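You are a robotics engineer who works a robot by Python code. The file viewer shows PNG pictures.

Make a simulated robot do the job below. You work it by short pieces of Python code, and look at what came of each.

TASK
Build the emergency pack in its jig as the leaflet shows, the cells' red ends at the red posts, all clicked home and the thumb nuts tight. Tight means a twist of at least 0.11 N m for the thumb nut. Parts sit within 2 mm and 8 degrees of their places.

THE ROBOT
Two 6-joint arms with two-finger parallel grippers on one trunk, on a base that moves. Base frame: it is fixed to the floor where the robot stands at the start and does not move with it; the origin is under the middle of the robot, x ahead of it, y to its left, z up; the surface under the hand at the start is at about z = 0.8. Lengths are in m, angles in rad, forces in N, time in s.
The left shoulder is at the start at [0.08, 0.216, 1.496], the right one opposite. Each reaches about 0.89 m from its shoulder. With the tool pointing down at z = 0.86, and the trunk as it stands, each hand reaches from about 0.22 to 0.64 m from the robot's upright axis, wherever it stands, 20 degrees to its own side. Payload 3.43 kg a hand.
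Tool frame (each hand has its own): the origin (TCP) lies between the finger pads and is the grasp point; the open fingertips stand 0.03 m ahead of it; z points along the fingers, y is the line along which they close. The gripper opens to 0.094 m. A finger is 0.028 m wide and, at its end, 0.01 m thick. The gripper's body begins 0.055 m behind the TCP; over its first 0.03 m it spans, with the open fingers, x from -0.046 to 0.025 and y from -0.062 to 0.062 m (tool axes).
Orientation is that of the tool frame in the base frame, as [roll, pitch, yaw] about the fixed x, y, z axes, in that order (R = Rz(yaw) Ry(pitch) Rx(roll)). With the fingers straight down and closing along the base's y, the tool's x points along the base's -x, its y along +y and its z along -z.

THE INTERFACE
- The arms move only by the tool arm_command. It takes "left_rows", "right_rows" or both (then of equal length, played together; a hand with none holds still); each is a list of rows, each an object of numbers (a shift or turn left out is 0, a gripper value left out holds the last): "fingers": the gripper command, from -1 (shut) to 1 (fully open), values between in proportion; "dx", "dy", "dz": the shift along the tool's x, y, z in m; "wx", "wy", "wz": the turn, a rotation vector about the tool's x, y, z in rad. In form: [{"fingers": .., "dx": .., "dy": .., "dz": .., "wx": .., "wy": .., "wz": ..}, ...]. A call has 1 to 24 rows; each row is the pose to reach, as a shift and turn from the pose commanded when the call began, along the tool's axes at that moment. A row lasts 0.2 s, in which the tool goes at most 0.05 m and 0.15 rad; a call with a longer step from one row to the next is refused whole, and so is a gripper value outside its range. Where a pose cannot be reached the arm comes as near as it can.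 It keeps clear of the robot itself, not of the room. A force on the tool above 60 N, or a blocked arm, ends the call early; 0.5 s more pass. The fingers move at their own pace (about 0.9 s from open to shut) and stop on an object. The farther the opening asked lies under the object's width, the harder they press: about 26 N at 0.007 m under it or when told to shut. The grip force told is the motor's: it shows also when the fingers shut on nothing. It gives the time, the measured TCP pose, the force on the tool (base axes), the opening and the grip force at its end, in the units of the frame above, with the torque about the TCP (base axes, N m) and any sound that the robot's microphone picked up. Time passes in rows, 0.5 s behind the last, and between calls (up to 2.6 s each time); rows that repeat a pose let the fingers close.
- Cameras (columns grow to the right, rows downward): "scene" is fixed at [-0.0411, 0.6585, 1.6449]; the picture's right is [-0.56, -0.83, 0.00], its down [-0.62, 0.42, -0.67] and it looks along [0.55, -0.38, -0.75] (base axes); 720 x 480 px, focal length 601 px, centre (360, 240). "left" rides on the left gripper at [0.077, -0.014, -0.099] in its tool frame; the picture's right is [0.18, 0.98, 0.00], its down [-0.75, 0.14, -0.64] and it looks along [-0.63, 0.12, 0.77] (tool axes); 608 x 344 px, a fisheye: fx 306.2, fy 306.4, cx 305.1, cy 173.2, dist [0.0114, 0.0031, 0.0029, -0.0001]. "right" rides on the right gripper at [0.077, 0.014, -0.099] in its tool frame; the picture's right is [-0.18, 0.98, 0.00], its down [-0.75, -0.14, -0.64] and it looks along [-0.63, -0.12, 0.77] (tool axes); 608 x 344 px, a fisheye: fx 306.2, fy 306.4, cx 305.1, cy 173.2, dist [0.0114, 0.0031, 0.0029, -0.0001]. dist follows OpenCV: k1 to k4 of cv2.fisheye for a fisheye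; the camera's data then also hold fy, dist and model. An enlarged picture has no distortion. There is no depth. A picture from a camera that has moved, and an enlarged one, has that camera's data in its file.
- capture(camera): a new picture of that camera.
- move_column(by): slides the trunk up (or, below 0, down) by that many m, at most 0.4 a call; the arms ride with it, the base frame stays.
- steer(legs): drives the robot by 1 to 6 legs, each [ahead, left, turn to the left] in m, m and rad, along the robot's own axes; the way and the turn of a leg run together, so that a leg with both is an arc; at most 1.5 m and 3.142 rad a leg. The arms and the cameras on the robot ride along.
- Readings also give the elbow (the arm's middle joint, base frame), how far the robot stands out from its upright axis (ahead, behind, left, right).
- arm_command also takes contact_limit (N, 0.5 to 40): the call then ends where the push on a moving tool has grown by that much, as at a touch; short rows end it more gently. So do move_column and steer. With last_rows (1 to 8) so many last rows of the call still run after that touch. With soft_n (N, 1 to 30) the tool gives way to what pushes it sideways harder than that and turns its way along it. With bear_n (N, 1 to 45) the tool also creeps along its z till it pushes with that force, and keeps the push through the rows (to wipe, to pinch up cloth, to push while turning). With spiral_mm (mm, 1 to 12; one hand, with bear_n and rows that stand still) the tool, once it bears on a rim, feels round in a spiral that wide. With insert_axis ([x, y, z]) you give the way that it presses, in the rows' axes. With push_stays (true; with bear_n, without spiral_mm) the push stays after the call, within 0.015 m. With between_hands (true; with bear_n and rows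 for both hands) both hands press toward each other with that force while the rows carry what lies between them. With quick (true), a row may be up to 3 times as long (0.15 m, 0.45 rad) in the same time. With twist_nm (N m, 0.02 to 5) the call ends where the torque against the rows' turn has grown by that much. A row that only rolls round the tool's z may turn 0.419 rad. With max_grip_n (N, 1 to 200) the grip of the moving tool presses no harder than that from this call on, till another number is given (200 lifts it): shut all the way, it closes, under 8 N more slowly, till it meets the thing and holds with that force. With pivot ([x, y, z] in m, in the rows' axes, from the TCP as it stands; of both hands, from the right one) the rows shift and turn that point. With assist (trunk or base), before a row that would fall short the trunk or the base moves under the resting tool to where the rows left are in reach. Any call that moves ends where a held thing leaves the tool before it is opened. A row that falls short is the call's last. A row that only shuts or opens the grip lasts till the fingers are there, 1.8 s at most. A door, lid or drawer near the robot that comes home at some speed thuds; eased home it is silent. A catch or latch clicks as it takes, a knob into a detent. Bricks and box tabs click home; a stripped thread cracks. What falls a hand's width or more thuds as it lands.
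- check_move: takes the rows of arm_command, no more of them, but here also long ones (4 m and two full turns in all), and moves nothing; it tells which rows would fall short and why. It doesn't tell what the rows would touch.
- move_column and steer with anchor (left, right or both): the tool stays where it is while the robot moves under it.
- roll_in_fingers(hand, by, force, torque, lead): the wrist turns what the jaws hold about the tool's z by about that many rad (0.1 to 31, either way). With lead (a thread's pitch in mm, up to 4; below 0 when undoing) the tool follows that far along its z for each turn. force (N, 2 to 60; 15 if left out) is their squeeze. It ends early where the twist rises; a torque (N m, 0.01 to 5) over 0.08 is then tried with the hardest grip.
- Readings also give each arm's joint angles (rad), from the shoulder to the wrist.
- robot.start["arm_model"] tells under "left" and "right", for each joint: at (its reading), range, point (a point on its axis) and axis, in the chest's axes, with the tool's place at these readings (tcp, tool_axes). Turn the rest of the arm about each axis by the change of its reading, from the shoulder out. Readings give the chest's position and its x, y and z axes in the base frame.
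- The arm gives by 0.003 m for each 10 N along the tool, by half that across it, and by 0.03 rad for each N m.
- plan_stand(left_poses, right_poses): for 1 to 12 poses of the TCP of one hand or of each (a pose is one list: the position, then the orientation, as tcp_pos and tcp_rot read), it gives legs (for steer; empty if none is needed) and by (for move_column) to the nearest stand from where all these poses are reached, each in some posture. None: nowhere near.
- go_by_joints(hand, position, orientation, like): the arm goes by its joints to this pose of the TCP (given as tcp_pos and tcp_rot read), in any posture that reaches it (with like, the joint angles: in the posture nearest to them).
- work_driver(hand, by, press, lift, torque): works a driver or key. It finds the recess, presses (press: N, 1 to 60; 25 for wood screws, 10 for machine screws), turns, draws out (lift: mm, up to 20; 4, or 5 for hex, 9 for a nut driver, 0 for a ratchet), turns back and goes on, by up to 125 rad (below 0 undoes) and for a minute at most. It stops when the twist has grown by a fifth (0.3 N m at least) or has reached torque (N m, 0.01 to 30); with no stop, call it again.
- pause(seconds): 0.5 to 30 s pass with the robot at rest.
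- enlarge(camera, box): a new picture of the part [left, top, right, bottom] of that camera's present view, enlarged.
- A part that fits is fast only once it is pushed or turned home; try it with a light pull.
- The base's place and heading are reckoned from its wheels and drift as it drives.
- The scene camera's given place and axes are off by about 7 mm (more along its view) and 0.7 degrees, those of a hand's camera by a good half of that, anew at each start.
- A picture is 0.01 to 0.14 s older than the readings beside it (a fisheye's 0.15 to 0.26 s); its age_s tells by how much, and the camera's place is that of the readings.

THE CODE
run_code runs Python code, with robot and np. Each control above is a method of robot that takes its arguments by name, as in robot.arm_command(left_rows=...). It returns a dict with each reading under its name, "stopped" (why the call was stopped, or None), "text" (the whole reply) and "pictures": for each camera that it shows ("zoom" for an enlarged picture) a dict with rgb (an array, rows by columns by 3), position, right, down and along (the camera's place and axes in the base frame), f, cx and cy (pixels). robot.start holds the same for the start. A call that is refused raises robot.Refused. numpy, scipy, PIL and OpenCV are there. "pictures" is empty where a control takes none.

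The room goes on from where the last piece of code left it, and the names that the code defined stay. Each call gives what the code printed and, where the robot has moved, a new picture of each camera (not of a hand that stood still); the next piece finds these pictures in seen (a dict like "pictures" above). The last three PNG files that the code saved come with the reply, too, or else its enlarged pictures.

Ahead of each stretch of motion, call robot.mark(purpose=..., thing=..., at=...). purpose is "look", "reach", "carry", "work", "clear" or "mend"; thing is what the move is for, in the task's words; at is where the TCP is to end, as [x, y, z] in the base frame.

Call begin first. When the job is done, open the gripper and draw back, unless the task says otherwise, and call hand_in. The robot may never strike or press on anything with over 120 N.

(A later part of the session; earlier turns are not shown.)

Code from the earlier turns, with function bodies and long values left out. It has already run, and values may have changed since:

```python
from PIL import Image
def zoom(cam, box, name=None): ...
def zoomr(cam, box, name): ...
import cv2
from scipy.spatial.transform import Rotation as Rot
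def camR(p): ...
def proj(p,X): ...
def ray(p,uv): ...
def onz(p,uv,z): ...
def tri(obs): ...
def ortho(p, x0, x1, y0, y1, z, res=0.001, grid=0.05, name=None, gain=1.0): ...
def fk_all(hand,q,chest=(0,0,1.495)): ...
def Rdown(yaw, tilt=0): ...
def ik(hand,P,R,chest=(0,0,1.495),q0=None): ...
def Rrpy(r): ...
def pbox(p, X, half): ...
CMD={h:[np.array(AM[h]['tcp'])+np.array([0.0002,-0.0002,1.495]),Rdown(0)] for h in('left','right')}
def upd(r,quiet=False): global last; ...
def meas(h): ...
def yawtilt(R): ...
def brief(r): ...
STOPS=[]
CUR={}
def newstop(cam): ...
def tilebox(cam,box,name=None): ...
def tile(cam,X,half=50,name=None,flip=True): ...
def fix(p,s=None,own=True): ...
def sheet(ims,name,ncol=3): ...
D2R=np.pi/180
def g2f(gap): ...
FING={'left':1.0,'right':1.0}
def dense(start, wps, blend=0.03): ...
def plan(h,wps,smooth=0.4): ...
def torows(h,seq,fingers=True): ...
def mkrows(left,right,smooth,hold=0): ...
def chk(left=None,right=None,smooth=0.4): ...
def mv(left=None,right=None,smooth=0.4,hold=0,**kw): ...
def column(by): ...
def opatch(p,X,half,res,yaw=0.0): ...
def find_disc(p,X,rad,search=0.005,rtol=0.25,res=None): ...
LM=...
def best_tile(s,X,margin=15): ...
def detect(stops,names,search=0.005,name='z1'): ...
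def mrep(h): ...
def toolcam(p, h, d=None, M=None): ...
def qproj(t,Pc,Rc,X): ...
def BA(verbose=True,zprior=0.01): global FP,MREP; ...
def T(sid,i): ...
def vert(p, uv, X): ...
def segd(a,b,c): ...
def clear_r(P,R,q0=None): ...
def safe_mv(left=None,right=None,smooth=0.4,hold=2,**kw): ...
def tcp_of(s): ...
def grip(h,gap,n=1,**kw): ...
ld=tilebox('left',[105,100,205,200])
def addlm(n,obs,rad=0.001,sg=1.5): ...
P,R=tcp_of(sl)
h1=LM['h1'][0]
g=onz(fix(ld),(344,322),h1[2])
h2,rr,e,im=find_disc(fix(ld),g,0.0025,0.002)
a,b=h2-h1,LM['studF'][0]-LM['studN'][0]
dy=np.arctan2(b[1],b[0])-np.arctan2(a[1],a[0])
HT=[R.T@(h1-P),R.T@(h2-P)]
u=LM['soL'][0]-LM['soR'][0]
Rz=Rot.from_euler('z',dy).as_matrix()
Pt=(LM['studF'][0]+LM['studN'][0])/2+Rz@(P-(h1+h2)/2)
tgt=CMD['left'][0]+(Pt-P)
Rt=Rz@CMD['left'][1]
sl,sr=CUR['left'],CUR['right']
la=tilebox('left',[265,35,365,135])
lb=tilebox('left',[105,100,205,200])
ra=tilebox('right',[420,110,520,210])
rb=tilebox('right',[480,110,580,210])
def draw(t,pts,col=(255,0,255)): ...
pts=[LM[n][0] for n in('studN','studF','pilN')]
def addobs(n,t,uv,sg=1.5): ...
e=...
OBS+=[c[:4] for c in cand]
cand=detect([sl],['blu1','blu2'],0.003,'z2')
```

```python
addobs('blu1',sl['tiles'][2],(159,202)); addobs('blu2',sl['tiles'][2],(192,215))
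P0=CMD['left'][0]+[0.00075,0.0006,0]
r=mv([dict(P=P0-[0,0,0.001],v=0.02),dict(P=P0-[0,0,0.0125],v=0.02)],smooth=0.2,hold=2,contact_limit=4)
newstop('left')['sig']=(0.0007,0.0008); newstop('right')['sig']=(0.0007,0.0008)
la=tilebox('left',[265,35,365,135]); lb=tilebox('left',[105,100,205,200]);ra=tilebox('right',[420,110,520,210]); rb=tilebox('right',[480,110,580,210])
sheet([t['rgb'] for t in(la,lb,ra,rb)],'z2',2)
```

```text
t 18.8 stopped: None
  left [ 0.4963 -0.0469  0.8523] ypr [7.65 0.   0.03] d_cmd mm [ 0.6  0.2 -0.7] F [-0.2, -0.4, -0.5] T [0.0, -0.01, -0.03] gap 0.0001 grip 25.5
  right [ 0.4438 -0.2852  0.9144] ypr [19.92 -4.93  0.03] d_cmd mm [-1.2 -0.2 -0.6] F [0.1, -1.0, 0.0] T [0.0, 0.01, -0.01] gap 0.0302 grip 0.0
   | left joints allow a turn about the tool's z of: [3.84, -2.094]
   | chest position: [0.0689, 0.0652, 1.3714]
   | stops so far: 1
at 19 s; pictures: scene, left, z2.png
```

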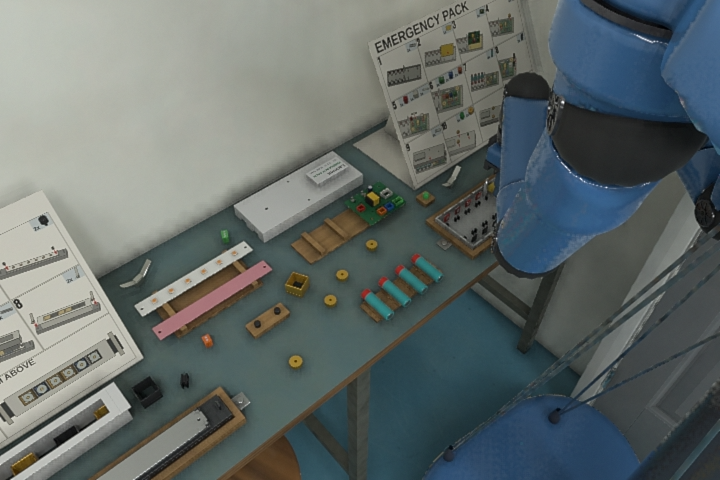

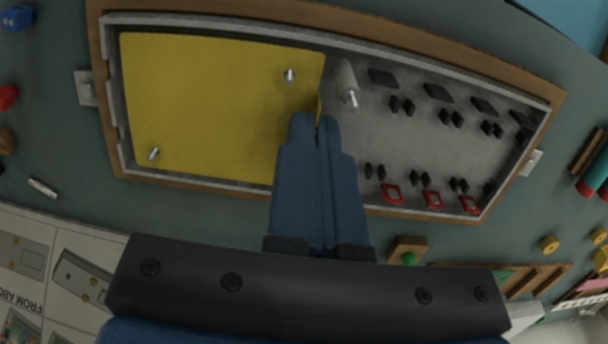

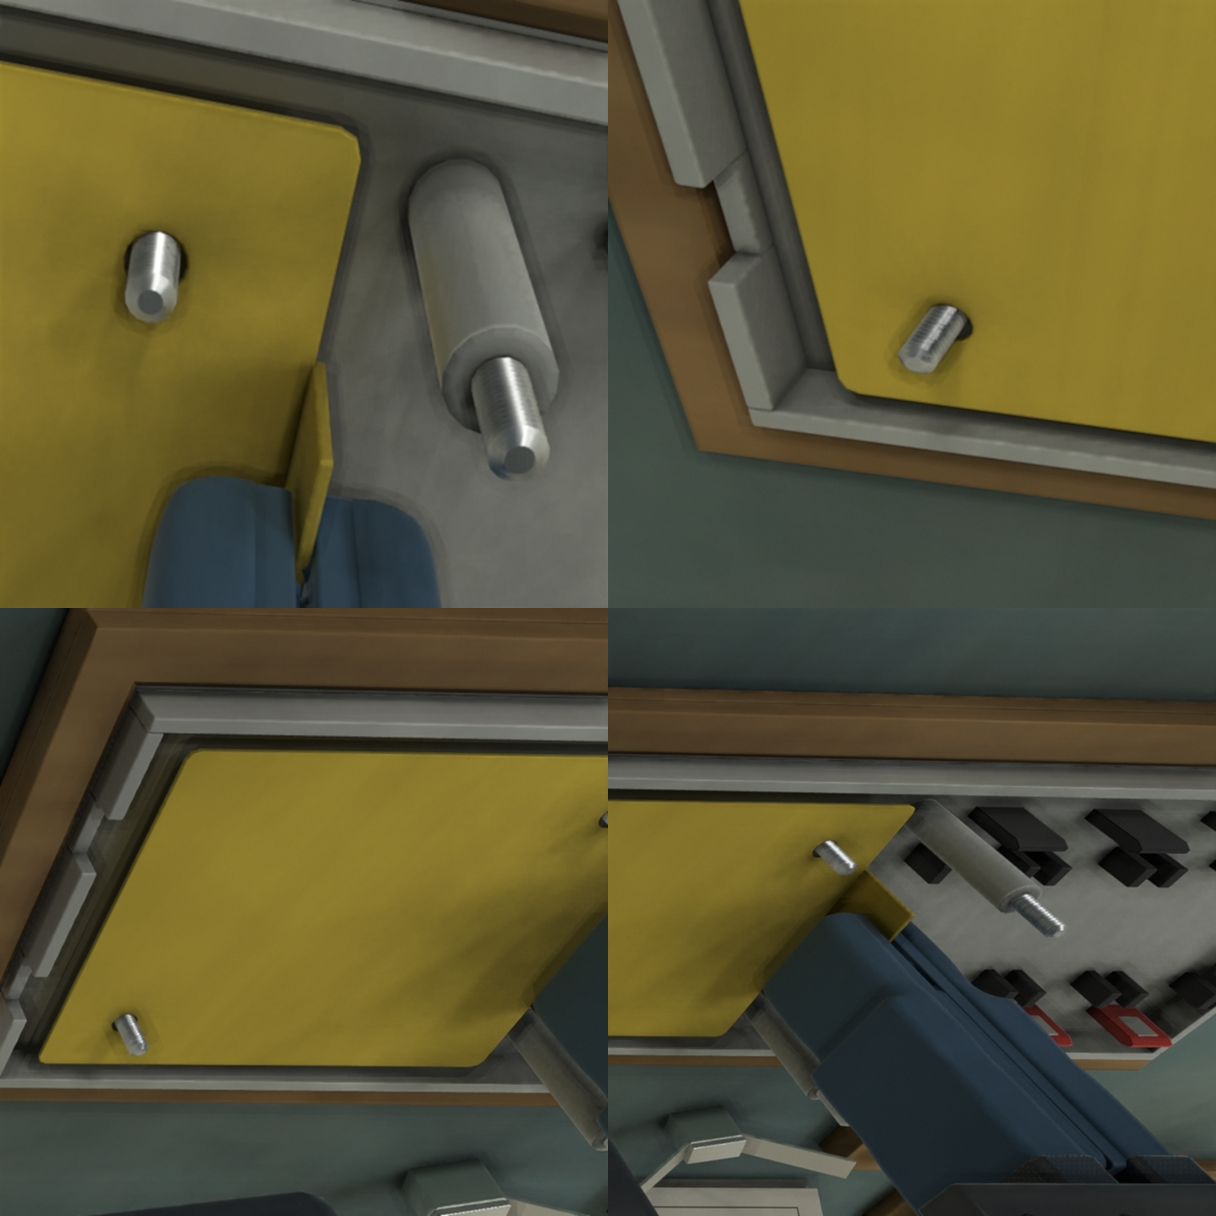

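```python
addobs('studN',la,(150,301),1); addobs('pilN',la,(519,459),1); addobs('studF',lb,(913-608,362),2)
addobs('studF',ra,(140,1048-608),1.5); addobs('studN',rb,(850-608,867-608),1.5); addobs('pilN',rb,(1060-608,929-608),1.5)
addobs('studF',STOPS[16]['tiles'][0],(140,1048-608),1.5); addobs('studN',STOPS[16]['tiles'][1],(850-608,867-608),1.5)
X,e=tri([(fix(la),(156,261)),(fix(rb),(828-608,852-608))]); LM['h1c']=[X,0.0025]; addobs('h1c',la,(156,261),1); addobs('h1c',rb,(828-608,852-608),3)
BA(1); print([ (n,np.round(LM[n][0]*1000,2)) for n in('h1c','studN','studF','pilN','soR','soL','pcbN','pcbF')])
print(tcp_of(CUR['left'])[0],CMD['left'][0])
C=(LM['pcbN'][0]+LM['pcbF'][0])/2
ims=[]
for sid,i in ((3,6),(3,7),(13,5),(11,6)): ims.append(STOPS[sid]['tiles'][i]['rgb'])
sheet(ims,'z1',2)
```

```text
left delta [-1.97 -7.    1.73  2.3  -3.18  0.35] sd [0.35 0.48 0.69 3.14 2.15 1.44]
right delta [ 2.04 -3.89  1.26 -3.84  1.85 -1.28] sd [0.33 0.44 0.59 2.72 1.89 1.5 ]
scene delta [0. 0. 0. 0. 0. 0.] sd [ 7.5  7.5  7.5 12.5 12.5 12.5]
finger [13.9552  0.8791]
left cam in tool [ 80.6285 -16.9632 -94.5555]
right cam in tool [ 78.0915  16.7255 -96.6358]
rms 0.6096658488424747 big: [('studN', 15, array([ 2.8, -1.3])), ('h1c', 18, array([ 1.3, -5.1])), ('finger', 'left', array([-1. , -5.2])), ('finger', 'left', array([-2.9,  6.9])), ('finger', 'left', array([ 1.4, -4.3])), ('finger', 'right', array([-0.8, -8.7])), ('finger', 'right', array([1.6, 4.2]))]
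[('h1c', array([469.78, -65.01, 815.29])), ('studN', array([469.81, -65.15, 823.26])), ('studF', array([ 534.44, -127.31,  822.83])), ('pilN', array([460.89, -42.07, 851.09])), ('soR', array([ 478.69, -134.63,  812.82])), ('soL', array([525.46, -57.52, 812.24])), ('pcbN', array([592.16, 196.13, 816.12])), ('pcbF', array([656.91, 133.88, 815.84]))]
[ 0.4962 -0.0464  0.8522] [ 0.4957 -0.0471  0.853 ]
at 19 s; pictures: z1.png
```

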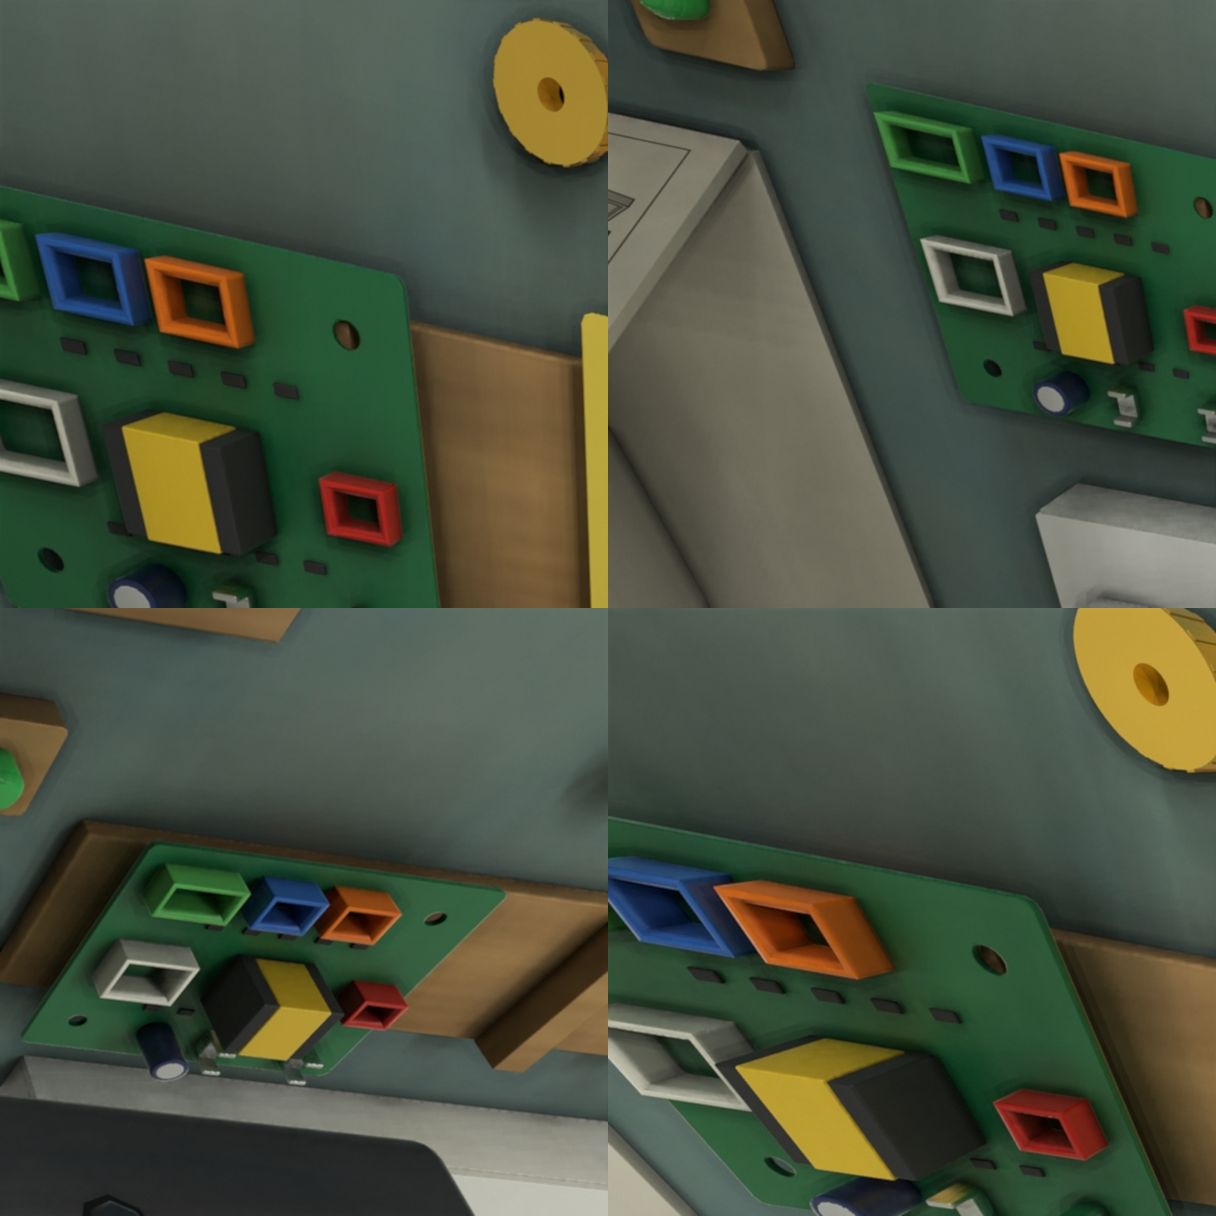

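```python
A,Cc,D=T(3,6),T(13,5),T(11,6)
TR=[]
for a,c,d in [((122,429),(277,401),(127,458)),((198,442),(330,405),(207,473)),((221,552),(289,452),(282,570)),((146,540),(237,449),(207,559))]:
    X,e=tri([(A,a),(Cc,c),(D,d)]); print(X,e); TR.append(X)
TR=np.array(TR); zt=TR[:,2].mean(); print(TR.mean(0))
print('black',onz(A,(216,446),zt),onz(A,(105,425),zt),onz(A,(237,555),zt))
print('orange',tri([(A,(146,257)),(Cc,(351,305)),(D,(107,279))]),'red',tri([(A,(320,478)),(Cc,(366,394)),(D,(387,494))]),'cap',tri([(T(3,7),(1050-608,399)),(Cc,(169,463))]))
print('clip',tri([(T(3,7),(1124-608,424)),(Cc,(211,466))]))
r=mv([dict(P=CMD['left'][0]-[0,0,0.002],v=0.01)],smooth=0.1,hold=2,contact_limit=3)
```

```text
[0.6183 0.161  0.8324] [array([-0.8, -0.5]), array([ 0.7, -2.3]), array([-0. ,  3.5])]
[0.616  0.1747 0.8328] [array([-2.8, -0.4]), array([ 0.9, -0. ]), array([3.8, 0.4])]
[0.6358 0.1779 0.8328] [array([-0.9, -1.4]), array([ 0. , -0.3]), array([1.3, 1.5])]
[0.6383 0.1638 0.8327] [array([ 1. , -0.8]), array([-0.1, -2.1]), array([-2.3,  3.3])]
[0.6271 0.1693 0.8327]
black [0.6156 0.1785 0.8327] [0.6185 0.1582 0.8327] [0.6357 0.181  0.8327]
orange (array([0.5896, 0.1642, 0.8239]), [array([0.8, 3.2]), array([ 1.6, -3.6]), array([-3.7,  2.1])]) red (array([0.6186, 0.1935, 0.8228]), [array([0.4, 0.5]), array([ 0.3, -1.3]), array([-1.2,  1.2])]) cap (array([0.655 , 0.1568, 0.8283]), [array([-0.1,  0.1]), array([ 0.1, -0.1])])
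clip (array([0.6583, 0.1748, 0.8234]), [array([-0.3,  0.5]), array([ 0.4, -0.6])])
t 20.0 stopped: stopped in row 3 (left hand): the force on the tool changed by as much as was asked; the commanded pose now lies on the row's line, as far along as the tool got
  left [ 0.4965 -0.0461  0.8515] ypr [7.65 0.   0.03] d_cmd mm [0. 0. 0.] F [-0.2, 0.1, 0.2] T [0.04, 0.03, -0.04] gap 0.0001 grip 25.3
  right [ 0.4438 -0.2852  0.9144] ypr [19.92 -4.93  0.03] d_cmd mm [-1.2 -0.2 -0.6] F [0.2, 0.1, -0.7] T [-0.01, -0.01, 0.01] gap 0.0302 grip 0.1
   | left joints allow a turn about the tool's z of: [3.84, -2.094]
   | chest position: [0.0689, 0.0653, 1.3714]
   | stops so far: 1
   | stopped in row 3 (left hand): the force on the tool changed by as much as was asked; the commanded pose now lies on the row's line, as far along as the tool got
at 20 s; pictures: scene
```

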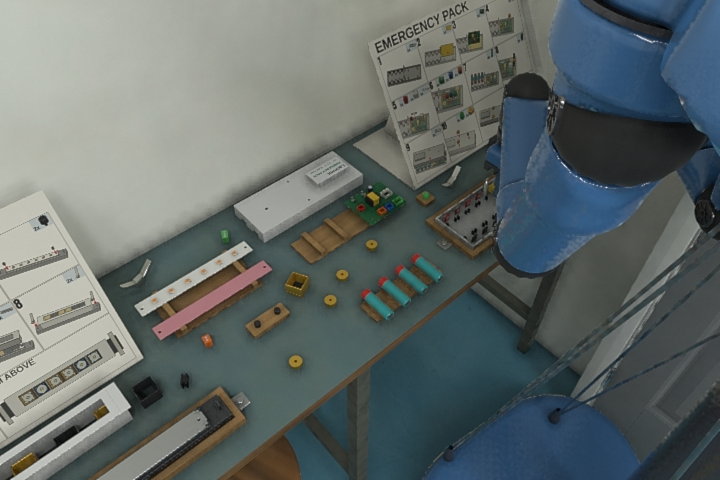

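```python
def mv(left=None,right=None,smooth=0.4,hold=0,**kw):
    seqs,a=mkrows(left,right,smooth,hold)
    r=robot.arm_command(**a,**kw)
    for h,s in seqs.items():
        if 'fingers' in a[h+'_rows'][-1]: FING[h]=s[-1][2]
        Pm,Rm=np.array(r[h+'_tcp_pos']),Rrpy(r[h+'_tcp_rot'])
        if r['stopped'] is None and not any(k in kw for k in('bear_n','soft_n')): CMD[h]=[s[-1][0].copy(),s[-1][1].copy()]
        elif r['stopped'] and "on the row's line" in r['stopped']:
            pts=[CMD[h][0]]+[x[0] for x in s]; best=(9,)
            for i in range(len(pts)-1):
                d=pts[i+1]-pts[i]
                if d@d<1e-14: continue
                u=np.clip((Pm-pts[i])@d/(d@d),0,1); X=pts[i]+u*d; e=np.linalg.norm(X-Pm)
                if e<best[0]: best=(e,X,s[i][1])
            CMD[h]=[best[1],best[2].copy()] if len(best)>1 else [Pm,Rm]
        else: CMD[h]=[Pm,Rm]
    return upd(r)
def safe_mv(left=None,right=None,smooth=0.4,hold=2,**kw):
    seqs,a=mkrows(left,right,smooth,hold); c=robot.check_move(**a)['text']
    if 'every row is in reach' not in c: print('NOT MOVED',c); return None
    r=mv(left,right,smooth,hold,**kw)
    for h,w in(('left',left),('right',right)):
        if w: newstop(h)['sig']=(0.0007,0.0008)
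    return r
def brief(r):
    print('t',r.get('t'),'stopped:',r.get('stopped'))
    for h in('left','right'):
        if h+'_tcp_pos' in r and h in ACTIVE:
            P,R=np.array(r[h+'_tcp_pos']),Rrpy(r[h+'_tcp_rot'])
            print(' ',h,P,'ypr',np.round(yawtilt(R),2),'d_cmd mm',np.round(1000*(P-CMD[h][0]),1),'F',r[h+'_force'],'T',r[h+'_torque'],'gap',r[h+'_finger_gap'],'grip',r[h+'_gripper_force'])
    skip=('t:','left_','right_','trunk travel','robot x','stands out','chest axes','stops so far','stopped in','chest position','left joints allow','right joints allow')
    for l in r['text'].split('\n'):
        if not l.startswith(skip): print('   |',l)
ACTIVE=['left']
CMD['left']=[np.array([0.4957,-0.0471,0.8522]),Rt.copy()]
robot.mark(purpose='clear',thing='yellow insulating sheet',at=[0.4957,-0.0471,0.89])
grip('left',0.012)
robot.mark(purpose='reach',thing='circuit board',at=[0.6268,0.169,0.856])
r=safe_mv([dict(P=(0.4957,-0.0471,0.895),v=0.12),dict(P=(0.6,0.13,0.895),gap=0.034,R=Rdown(7.7*D2R)),dict(P=(0.6268,0.169,0.885),v=0.15),dict(P=(0.6268,0.169,0.856),v=0.06)])
```

```text
t 21.1 stopped: None
  left [ 0.4966 -0.0462  0.8512] ypr [7.65 0.11 0.03] d_cmd mm [ 0.9  0.9 -1. ] F [-0.3, -0.2, -0.2] T [0.01, 0.0, 0.04] gap 0.0121 grip 0.0
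t 24.2 stopped: None
  left [0.627  0.1694 0.8552] ypr [ 7.71  0.23 -0.15] d_cmd mm [ 0.2  0.4 -0.8] F [-0.1, 0.1, 0.4] T [0.01, -0.01, 0.01] gap 0.0332 grip 0.1
at 24 s; pictures: scene, left
```

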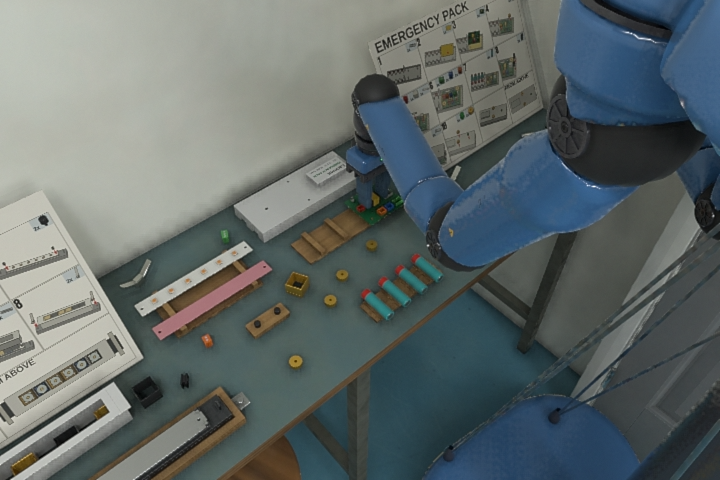

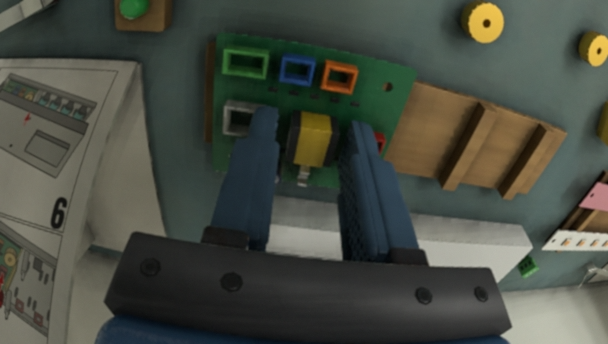

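```python
newstop('right')['sig']=(0.0007,0.0008)
sl,sr=CUR['left'],CUR['right']
la=tilebox('left',[210,30,320,140]); lb=tilebox('left',[300,40,410,150]); lc=tilebox('left',[260,95,370,205])
ld=tilebox('left',[440,0,540,50]); le=tilebox('left',[90,0,190,40]); tilebox('left',[508,5,608,100]); tilebox('left',[440,200,560,320])
ra=tilebox('right',[420,110,540,210]); rb=tilebox('right',[480,110,580,210])
sheet([t['rgb'] for t in(la,lb,lc,le,ra,rb)],'z2',3)
cand=detect([sl],['nutA','nutB','nutC','pcbN','covN','covP','white'],0.004)
for i,c in enumerate(cand): print(i,c[0],c[1],c[4], np.round((c[4]-LM[c[0]][0])*1000,1))
```

```text
0 nutA 19 [0.5421 0.2313 0.8117] [-0.1  1.   0. ]
1 pcbN 19 [0.5923 0.1968 0.8161] [0.1 0.6 0. ]
2 covP 19 [0.7165 0.3514 0.8237] [-2.6 -1.9  0. ]
3 white 19 [0.6621 0.4322 0.8152] [1.2 3.2 0. ]
at 24 s; pictures: z2.png, z1.png
```

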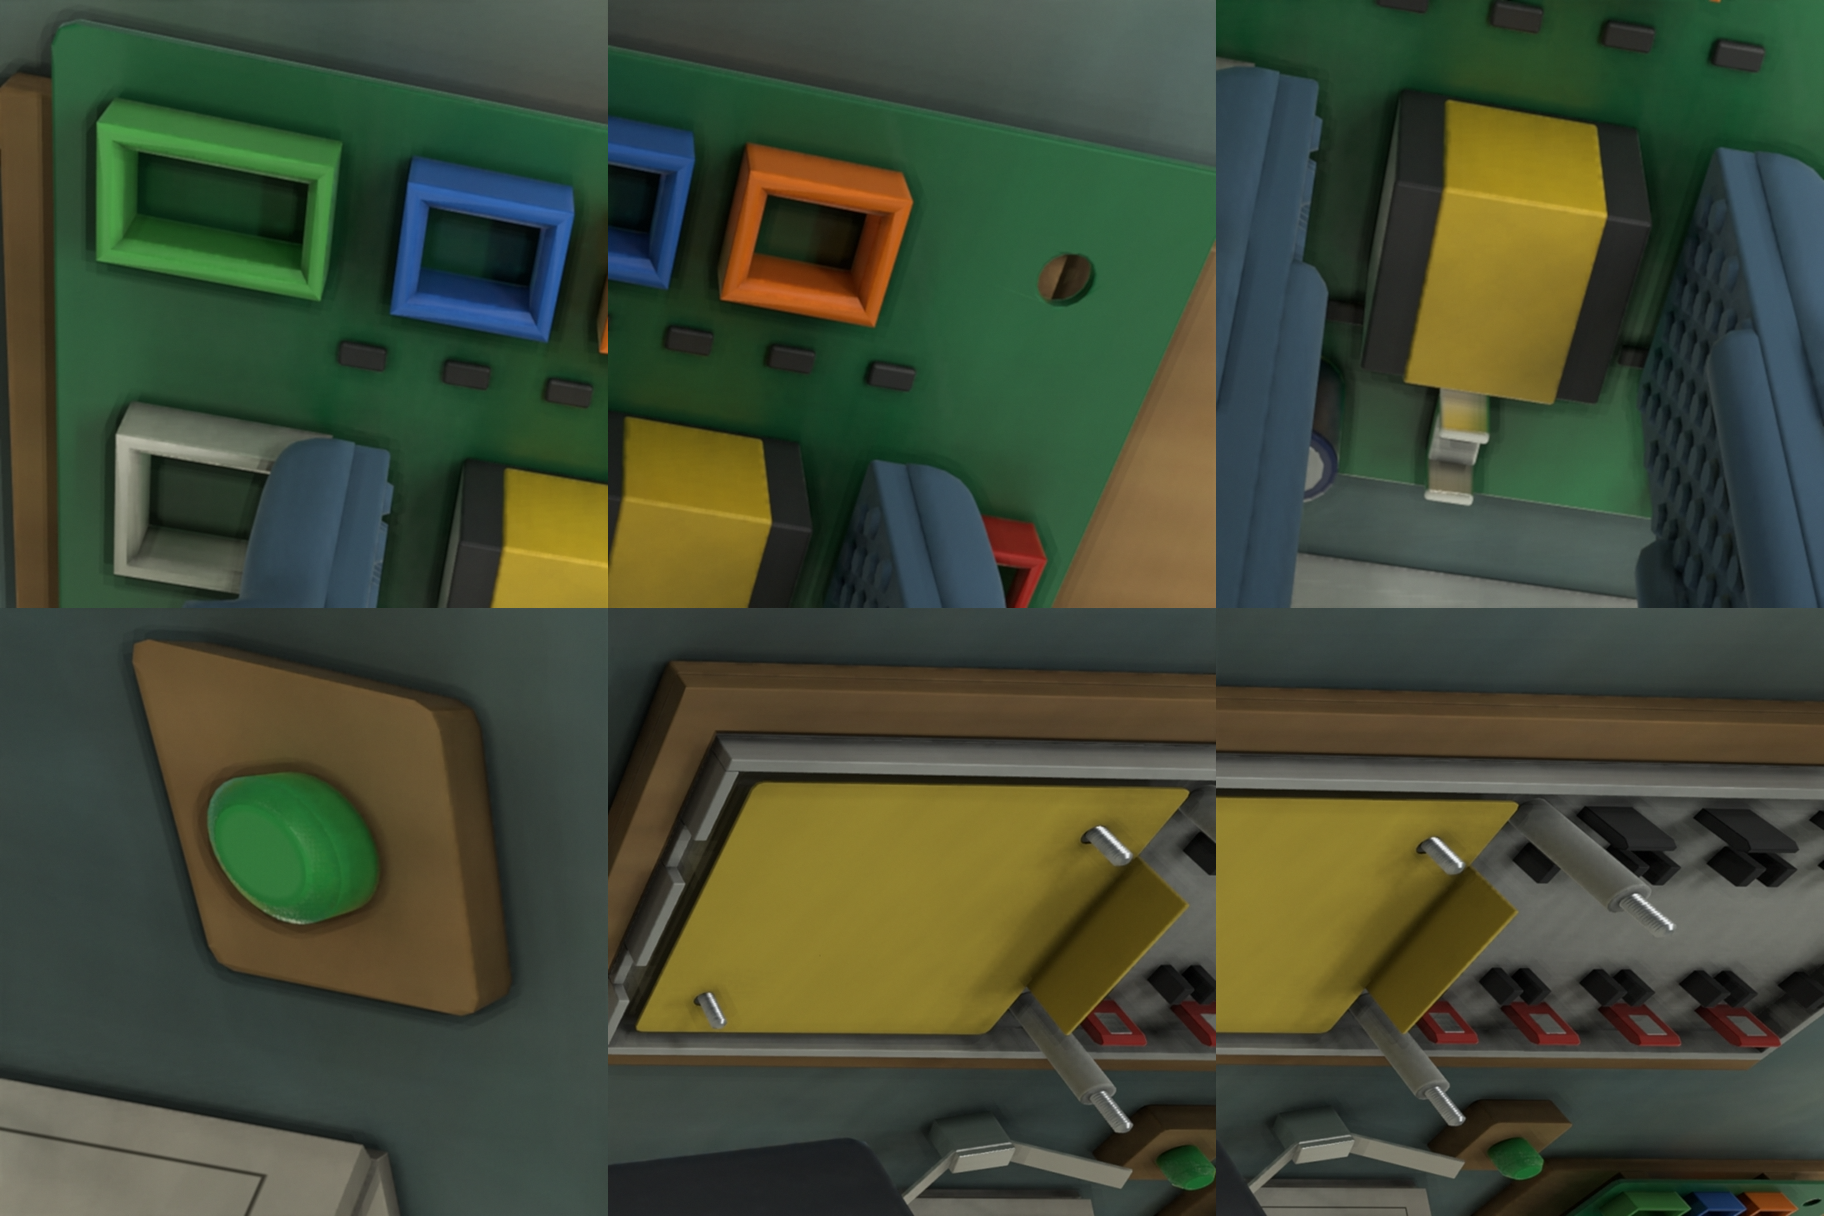

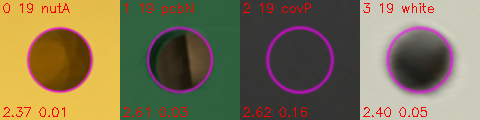

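```python
OBS+=[cand[i][:4] for i in (0,1,3)]
tA,tC,tD,tB=STOPS[3]['tiles'][6],STOPS[13]['tiles'][5],STOPS[11]['tiles'][6],STOPS[3]['tiles'][7]
for k,(a,c,d,e) in enumerate([((122,429),(277,401),(127,458),(227,192)),((198,442),(330,405),(207,473),(390,215)),((221,552),(289,452),(282,570),(337,403)),((146,540),(237,449),(207,559),(190,382))]):
    addlm('tr%d'%k,[(tA,a),(tC,c),(tD,d),(lc,e)],sg=2)
addlm('pipe',[(le,(262,245)),(rb,(305,555)),(STOPS[1]['tiles'][1],(957-608,184))],sg=3)
addlm('grnFL',[(la,(320,300)),(tC,(237,322)),(tB,(968-608,182))],sg=2)
addlm('grnFR',[(la,(97,262)),(tC,(154,309)),(tB,(888-608,166))],sg=2)
addlm('oraFL',[(lb,(266,326)),(tC,(373,336)),(tA,(238,347))],sg=2)
addlm('oraFR',[(lb,(112,299)),(tC,(322,331)),(tA,(158,332))],sg=2)
BA(1)
def pframe(N,F):
    b=F-N; yaw=np.arctan2(b[1],b[0])+np.arctan2(70,56); return (N+F)/2,yaw
PC,PY=pframe(LM['pcbN'][0],LM['pcbF'][0]); print(PC,PY/D2R,np.linalg.norm(LM['pcbN'][0]-LM['pcbF'][0]))
def Rz_(a): return Rot.from_euler('z',a).as_matrix()
toP=lambda X: np.round(Rz_(PY).T@(X-PC)*1000,2)
for n in('tr0','tr1','tr2','tr3','grnFL','grnFR','oraFL','oraFR','pcbN','pcbF'): print(n,toP(LM[n][0]))
zs=np.mean([LM[n][0][2] for n in('grnFL','grnFR','oraFL','oraFR')])
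for n,t,uvs in [('green',la,[(97,126),(339,168),(320,300),(97,262)]),('blue',la,[(406,184),(573,213),(546,341),(391,314)]),('orange',lb,[(133,171),(303,201),(266,326),(112,299)]),('white',la,[(116,437),(114,575)]),
   ('white',tB,[(921-608,240),(998-608,251),(1015-608,315),(940-608,301)]),('red',tA,[(320,478),(381,487),(388,545),(326,535)])]:
    Q=np.array([toP(onz(fix(t),uv,zs)) for uv in uvs]); print(n,Q[:,:2].tolist(),Q.mean(0))
P,R=tcp_of(sl); print('tcp',P,yawtilt(R),toP(P))
```

```text
tr0 [0.6183 0.1613 0.8325] [array([0.2, 0.1]), array([ 1.9, -1.6]), array([0.8, 4.2]), array([-4.3, -3.5])]
tr1 [0.616  0.1749 0.8329] [array([-2. ,  0.1]), array([1.9, 0.6]), array([4.3, 1. ]), array([-3.4, -2.8])]
tr2 [0.6359 0.1779 0.8329] [array([-1. , -0.7]), array([-0. ,  0.3]), array([1.2, 2.2]), array([ 1.1, -4.4])]
tr3 [0.6382 0.164  0.8329] [array([ 2. , -0.4]), array([ 1.1, -1.5]), array([-1.6,  3.8]), array([-4.4, -2.2])]
pipe [0.5868 0.0688 0.8159] [array([13.5,  0.9]), array([-1.6,  3.8]), array([-2. , -2.5])]
grnFL [0.6033 0.1407 0.8254] [array([ 6.1, -0.1]), array([-2. ,  0.7]), array([-1.2, -1.2])]
grnFR [0.6067 0.1209 0.824 ] [array([-1.5, -2.1]), array([-0.3,  1.1]), array([ 1. , -0.1])]
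oraFL [0.5993 0.1792 0.8231] [array([-2.4, -2.1]), array([0.8, 0.5]), array([0.8, 0.9])]
oraFR [0.6011 0.1651 0.8237] [array([-1.9, -0.1]), array([0.1, 0.6]), array([ 0.9, -0.6])]
left delta [-1.92 -7.1   1.79  2.   -3.02 -0.17] sd [0.28 0.42 0.68 2.74 1.73 1.25]
right delta [ 1.92 -3.94  1.24 -4.42  2.31 -1.21] sd [0.31 0.42 0.58 2.6  1.79 1.39]
scene delta [0. 0. 0. 0. 0. 0.] sd [ 7.5  7.5  7.5 12.5 12.5 12.5]
finger [13.9551  0.8753]
left cam in tool [ 80.6185 -16.9771 -94.4859]
right cam in tool [ 78.1683  16.6558 -96.6135]
rms 0.8729786916185035 big: [('studN', 15, array([ 2.8, -1.3])), ('h1c', 18, array([ 1.4, -5.1])), ('tr1', 3, array([-3. , -0.6])), ('tr3', 3, array([ 2.9, -1. ])), ('pipe', 20, array([-0.8,  3.3])), ('grnFL', 13, array([-4.5, -0.2])), ('grnFL', 3, array([-3.1, -1.6])), ('finger', 'left', array([-1.1, -5.1])), ('finger', 'left', array([-2.9,  7. ])), ('finger', 'left', array([ 1.4, -4.2])), ('finger', 'right', array([-1.4, -2.5])), ('finger', 'right', array([-0.9, -8.8])), ('finger', 'right', array([1.6, 4.1]))]
[0.6243 0.1651 0.816 ] 7.421027745122876 0.08984747605562009
tr0 [-6.74 -2.89 16.53]
tr1 [-7.3  10.81 16.98]
tr2 [13.06 11.02 16.78]
tr3 [13.37 -2.68 16.69]
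grnFL [-24.12 -21.91   9.25]
grnFR [-23.41 -41.39   8.03]
oraFL [-23.22  17.17   6.97]
oraFR [-23.28   2.92   7.52]
pcbN [-28.06  35.08   0.1 ]
pcbF [ 28.06 -35.08  -0.1 ]
green [[-34.71, -41.45], [-35.07, -21.76], [-23.58, -22.17], [-23.35, -41.39]] [-29.1775 -31.6925   7.94  ]
blue [[-34.82, -16.14], [-35.08, -1.99], [-23.6, -2.01], [-23.49, -15.9]] [-29.2475  -9.01     7.94  ]
orange [[-34.83, 2.1], [-35.06, 16.82], [-23.62, 16.93], [-23.52, 2.84]] [-29.2575   9.6725   7.94  ]
white [[-6.93, -39.54], [8.38, -39.53]] [  0.725 -39.535   7.94 ]
white [[-6.76, -39.03], [-8.05, -18.92], [8.21, -18.83], [8.49, -38.93]] [  0.4725 -28.9275   7.94  ]
red [[-2.63, 29.52], [-3.31, 41.6], [7.96, 41.54], [8.45, 28.96]] [ 2.6175 35.405   7.94  ]
tcp [0.6274 0.1688 0.8547] [ 7.6     0.2992 -0.087 ] [ 3.53  3.21 38.72]
at 24 s; pictures: none, as the robot has not moved
```

```python
r=grip('left',0)
JC,JY=pframe(LM['studN'][0],LM['studF'][0]); print(JC,JY/D2R)
tg=JC+Rz_(JY)@np.array([0.0035,0.0041,0]); print(tg)
robot.mark(purpose='carry',thing='circuit board',at=[tg[0],tg[1],0.854])
if 0.016<r['left_finger_gap']<0.024:
    off=np.array([-0.0004,-0.0003,0])
    r=safe_mv([dict(P=(0.6268,0.169,0.895),v=0.1),dict(P=(0.555,0.115,0.905)),dict(P=np.r_[tg[:2],0.903]+off,R=Rdown(7.5*D2R)),dict(P=np.r_[tg[:2],0.890]+off,v=0.05),dict(P=np.r_[tg[:2],0.8685]+off,v=0.05)])
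```

```text
t 25.0 stopped: None
  left [0.6271 0.1693 0.8549] ypr [ 7.71  0.23 -0.03] d_cmd mm [ 0.3  0.3 -1.1] F [0.5, 0.3, -0.7] T [0.0, 0.01, 0.02] gap 0.0212 grip 26.2
[ 0.5021 -0.0961  0.8231] 7.5010202367010885
[ 0.5051 -0.0916  0.8231]
t 28.5 stopped: None
  left [ 0.5075 -0.091   0.8686] ypr [7.71 0.   0.03] d_cmd mm [2.8 0.9 0.1] F [0.0, 0.0, -0.1] T [0.0, 0.03, 0.01] gap 0.0212 grip 26.3
at 29 s; pictures: scene, left
```

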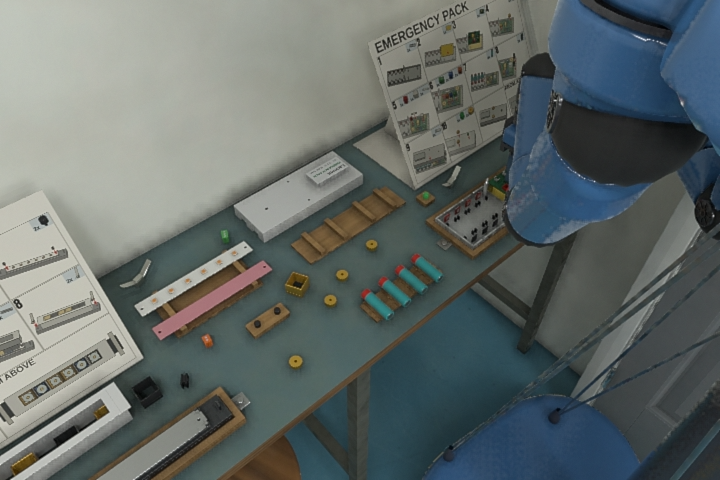

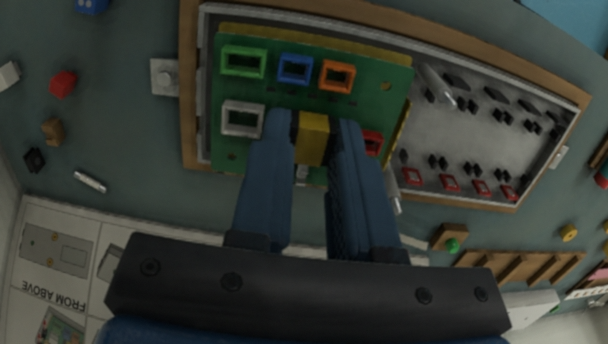

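```python
newstop('right')['sig']=(0.0007,0.0008)
sl,sr=CUR['left'],CUR['right']
la=tilebox('left',[360,40,460,140]); lb=tilebox('left',[190,90,290,190]); lc=tilebox('left',[365,140,475,260]); ld=tilebox('left',[40,0,140,30])
ra=tilebox('right',[420,110,520,210]); rb=tilebox('right',[480,110,580,210]); tilebox('right',[330,70,430,170])
sheet([t['rgb'] for t in(la,lb,lc,ld,ra,rb)],'z2',3)
```

```text
at 29 s; pictures: z2.png
```

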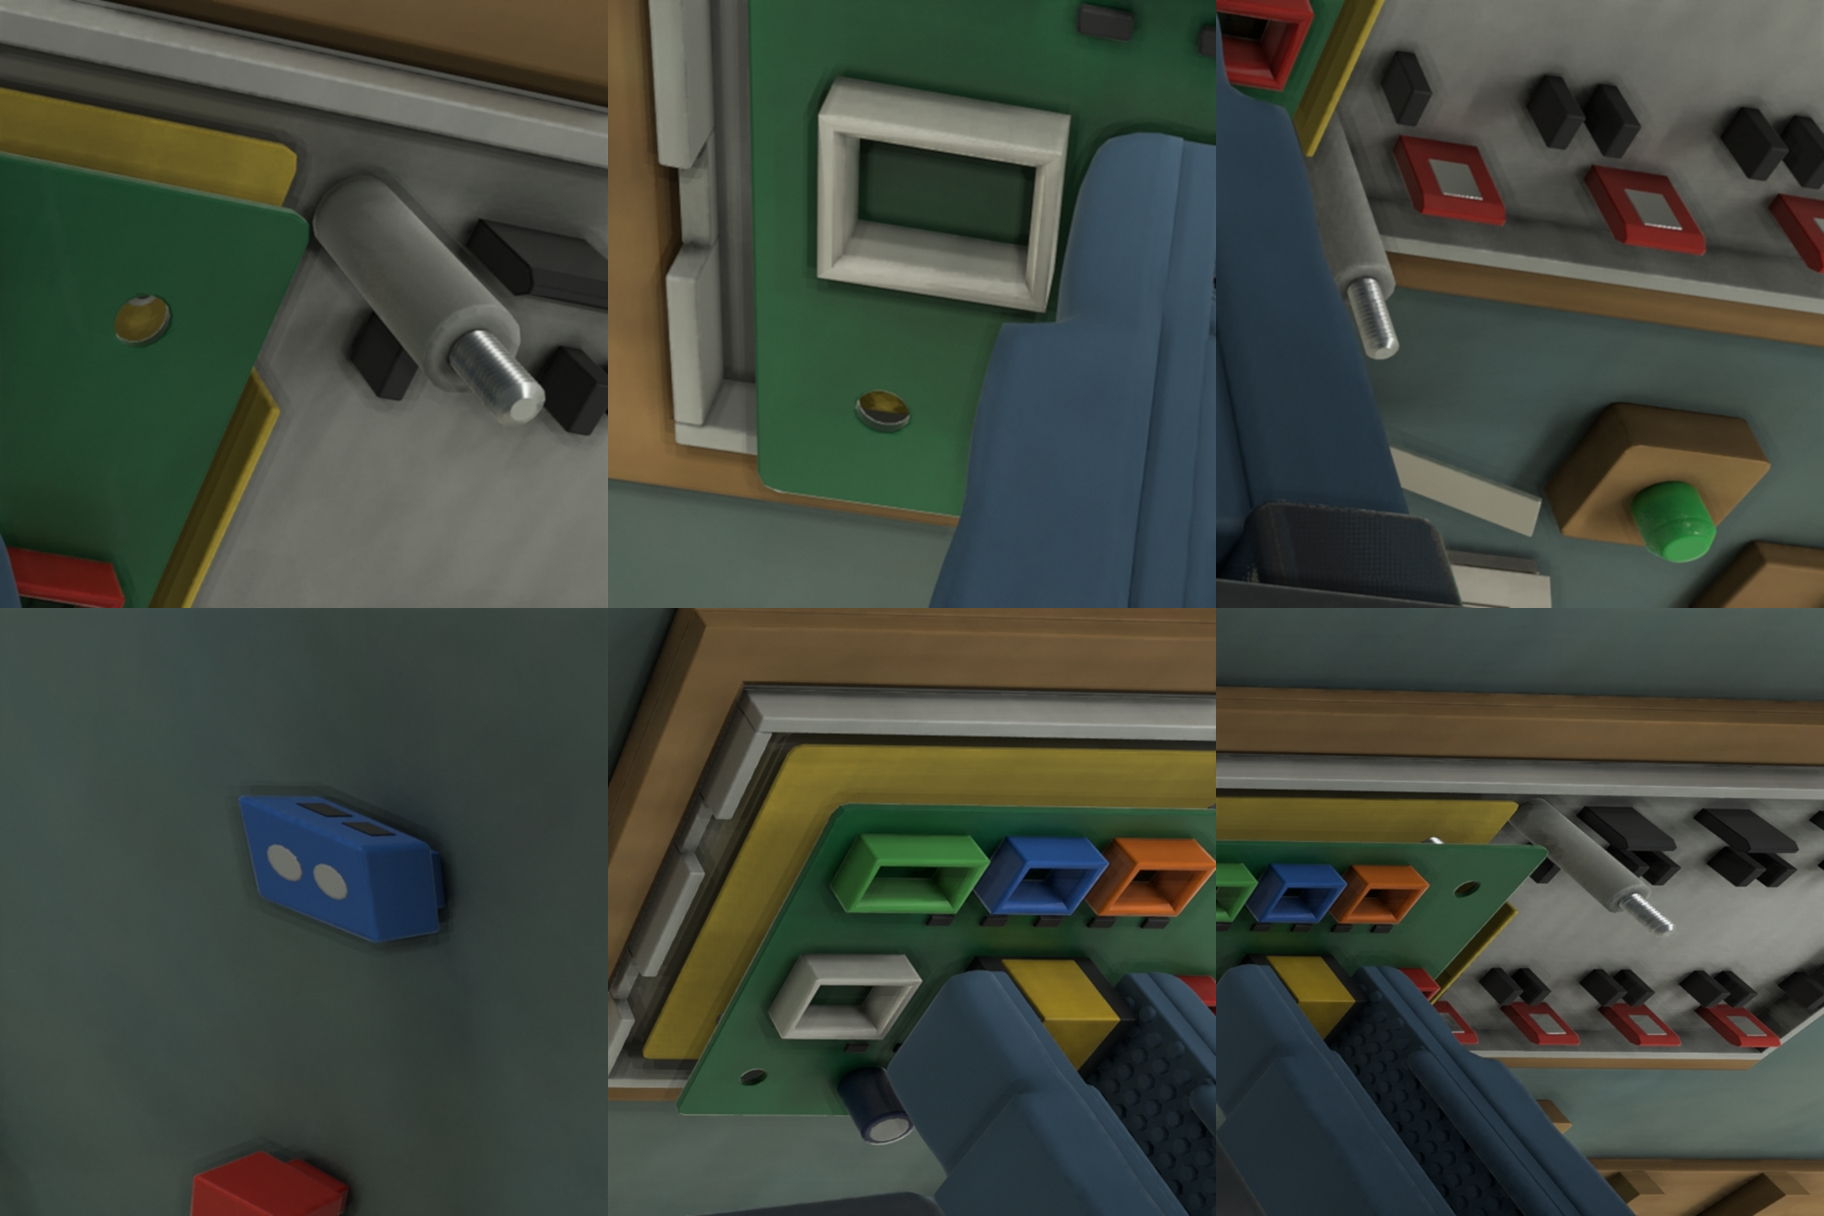

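```python
def merge(sids):
    ss=[STOPS[i] for i in sids]; ref=ss[0]
    for s in ss: s.setdefault('orig',(s['raw']['position'].copy(),camR(s['raw'])))
    P=np.mean([s['orig'][0] for s in ss],0); R=Rot.from_matrix([s['orig'][1] for s in ss]).mean().as_matrix()
    for s in ss:
        for t in s['tiles']+([ref['raw']] if s is ref else []):
            t['position']=P; t['right'],t['down'],t['along']=R.T
            t['stop']=ref['id']
        if s is not ref:
            ref['tiles']+=s['tiles']; s['tiles']=[]; s['merged']=ref['id']
    ref['sig']=(0.0004,0.0006)
    for i,o in enumerate(OBS):
        if o[1] in sids: OBS[i]=(o[0],ref['id'])+tuple(o[2:])
    if CUR[ref['cam']]['id'] in sids: CUR[ref['cam']]=ref
def mrep(h):
    L=[(s['R'].T@(s.get('orig',(s['raw']['position'],))[0]-s['P']),s['R'].T@(s['orig'][1] if 'orig' in s else camR(s['raw']))) for s in STOPS if s['cam']==h]
    return np.mean([l[0] for l in L],0), Rot.from_matrix([l[1] for l in L]).mean().as_matrix()
merge([s['id'] for s in STOPS[12:] if s['cam']=='right'])
def tilebox(cam,box,name=None):
    p=zoom(cam,box,name); s=CUR[cam]; p['stop']=s['id']
    for k in('position','right','down','along'): p[k]=s['raw'][k]
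    s['tiles'].append(p); return p
addobs('pilN',la,(523,407),1); addobs('pipe',lc,(463,546),2); addobs('blu1',ld,(284,254)); addobs('blu2',ld,(330,273))
addlm('pilF',[(lc,(166,351)),(STOPS[12]['tiles'][0],(513,537))])
for n,o in dict(p1=[(la,(143,320)),(rb,(251,281))],p2=[(lb,(275,410)),(ra,(145,469))]).items(): addlm(n,o,0.0025,1)
BA(1); print([ (n,np.round(LM[n][0]*1000,2)) for n in('p1','studN','p2','studF','pilN','pilF')])
print(tcp_of(sl)[0],yawtilt(tcp_of(sl)[1]),CMD['left'][0],sl['eps']*1000)
```

```text
pilF [ 0.5301 -0.0298  0.8477] [array([ 3.1, -6.6]), array([-1.5,  3.3])]
p1 [ 0.4712 -0.0642  0.8274] [array([ 0.7, -0.8]), array([-0.3,  0.3])]
p2 [ 0.5364 -0.1272  0.828 ] [array([ 1.6, -3.5]), array([-0.6,  1.7])]
left delta [-1.78 -7.05  1.88  1.48 -3.8  -0.39] sd [0.28 0.41 0.67 2.67 1.68 1.25]
right delta [ 1.84 -3.91  1.24 -4.35  2.7  -1.36] sd [0.3  0.41 0.58 2.54 1.76 1.41]
scene delta [0. 0. 0. 0. 0. 0.] sd [ 7.5  7.5  7.5 12.5 12.5 12.5]
finger [13.9608  0.8739]
left cam in tool [ 80.7006 -16.8531 -94.4648]
right cam in tool [ 78.1635  16.5947 -96.6284]
rms 1.0597605084473416 big: [('soR', 12, array([1. , 2.9])), ('blu1', 12, array([1.7, 4.7])), ('blu2', 12, array([1.8, 4.6])), ('studN', 15, array([ 2.6, -1.2])), ('h1c', 12, array([ 1.3, -4.9])), ('tr1', 3, array([-3. , -0.6])), ('tr3', 3, array([ 2.8, -1. ])), ('pipe', 12, array([0.9, 5.8])), ('grnFL', 13, array([-4.5, -0.2])), ('grnFL', 3, array([-3.1, -1.6])), ('pilF', 12, array([-0.7,  2.7])), ('finger', 'left', array([-1. , -5.1])), ('finger', 'left', array([-2.8,  7. ])), ('finger', 'left', array([ 1.5, -4.2])), ('finger', 'right', array([-1.4, -2.6])), ('finger', 'right', array([-1.1, -8.7])), ('finger', 'right', array([1.5, 4.1]))]
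[('p1', array([470.84, -66.11, 829.85])), ('studN', array([469.85, -64.87, 823.42])), ('p2', array([ 535.74, -127.96,  829.72])), ('studF', array([ 534.53, -127.03,  822.95])), ('pilN', array([460.89, -41.8 , 851.23])), ('pilF', array([528.79, -32.75, 850.5 ]))]
[ 0.5063 -0.0925  0.8684] [ 7.7127  0.0478 -0.0917] [ 0.5047 -0.0919  0.8685] [-0.8616 -0.1914  0.1396  0.0516 -0.3244 -0.1966]
at 29 s; pictures: none, as the robot has not moved
```

```python
# split the right hand's first (unsettled) pictures from the later ones
s12=STOPS[12]; s14=STOPS[14]
old=s12['tiles'][:3]; rest=s12['tiles'][3:]
ids=[s['id'] for s in STOPS[14:] if s['cam']=='right']
s12['tiles']=old; s14['tiles']=rest; s14.pop('merged')
for t in old+[s12['raw']]:
    t['position']=s12['orig'][0]; t['right'],t['down'],t['along']=s12['orig'][1].T
s12['sig']=(0.0007,0.0008)
for t in rest: t['stop']=14
OBS=[(o[0],o[2]['stop'])+tuple(o[2:]) for o in OBS]
merge(ids); CUR['right']=s14
upd(robot.pause(seconds=0.5))
sl=newstop('left'); sl['sig']=(0.0007,0.0008)
la2=tilebox('left',[360,40,460,140]); lb2=tilebox('left',[190,90,290,190]); ra2=tilebox('right',[420,110,520,210]); rb2=tilebox('right',[480,110,580,210])
def shift(a,b,uv,w=25):
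    ga,gb=[cv2.cvtColor(x['rgb'],cv2.COLOR_RGB2GRAY).astype(np.float32) for x in(a,b)]
    tp=cv2.getRectSubPix(ga,(2*w+1,2*w+1),(float(uv[0]),float(uv[1])))
    c=np.array(uv,float); S=40
    im=cv2.getRectSubPix(gb,(2*(w+S)+1,)*2,(c[0],c[1])); m=cv2.matchTemplate(im,tp,cv2.TM_CCOEFF_NORMED)
    i,j=np.unravel_index(np.argmax(m),m.shape); i=int(np.clip(i,1,2*S-1)); j=int(np.clip(j,1,2*S-1))
    f=lambda a,b,c:0.5*(a-c)/(a-2*b+c)
    return np.array([j-S+f(*m[i,j-1:j+2]),i-S+f(*m[i-1:i+2,j])]),m[i,j]
print(shift(la,la2,(523,407)),shift(lb,lb2,(80,440)),shift(ra,ra2,(145,469)),shift(rb,rb2,(251,281)),shift(rb,rb2,(451,320)))
```

```text
t 29.0 stopped: None
  left [ 0.5075 -0.091   0.8687] ypr [7.71 0.   0.03] d_cmd mm [2.8 0.9 0.2] F [0.3, 0.6, -1.2] T [-0.01, 0.03, -0.01] gap 0.0212 grip 26.3
(array([-1.6091, -1.8637], dtype=float32), np.float32(0.9947459)) (array([-0.131, -1.368], dtype=float32), np.float32(0.9917457)) (array([0.5511, 0.6271], dtype=float32), np.float32(0.9797324)) (array([0.5161, 0.5359], dtype=float32), np.float32(0.9772611)) (array([ 0.2582, -0.1219], dtype=float32), np.float32(0.9921774))
at 29 s; pictures: scene, 212_zoom.png, 213_zoom.png, 214_zoom.png
```

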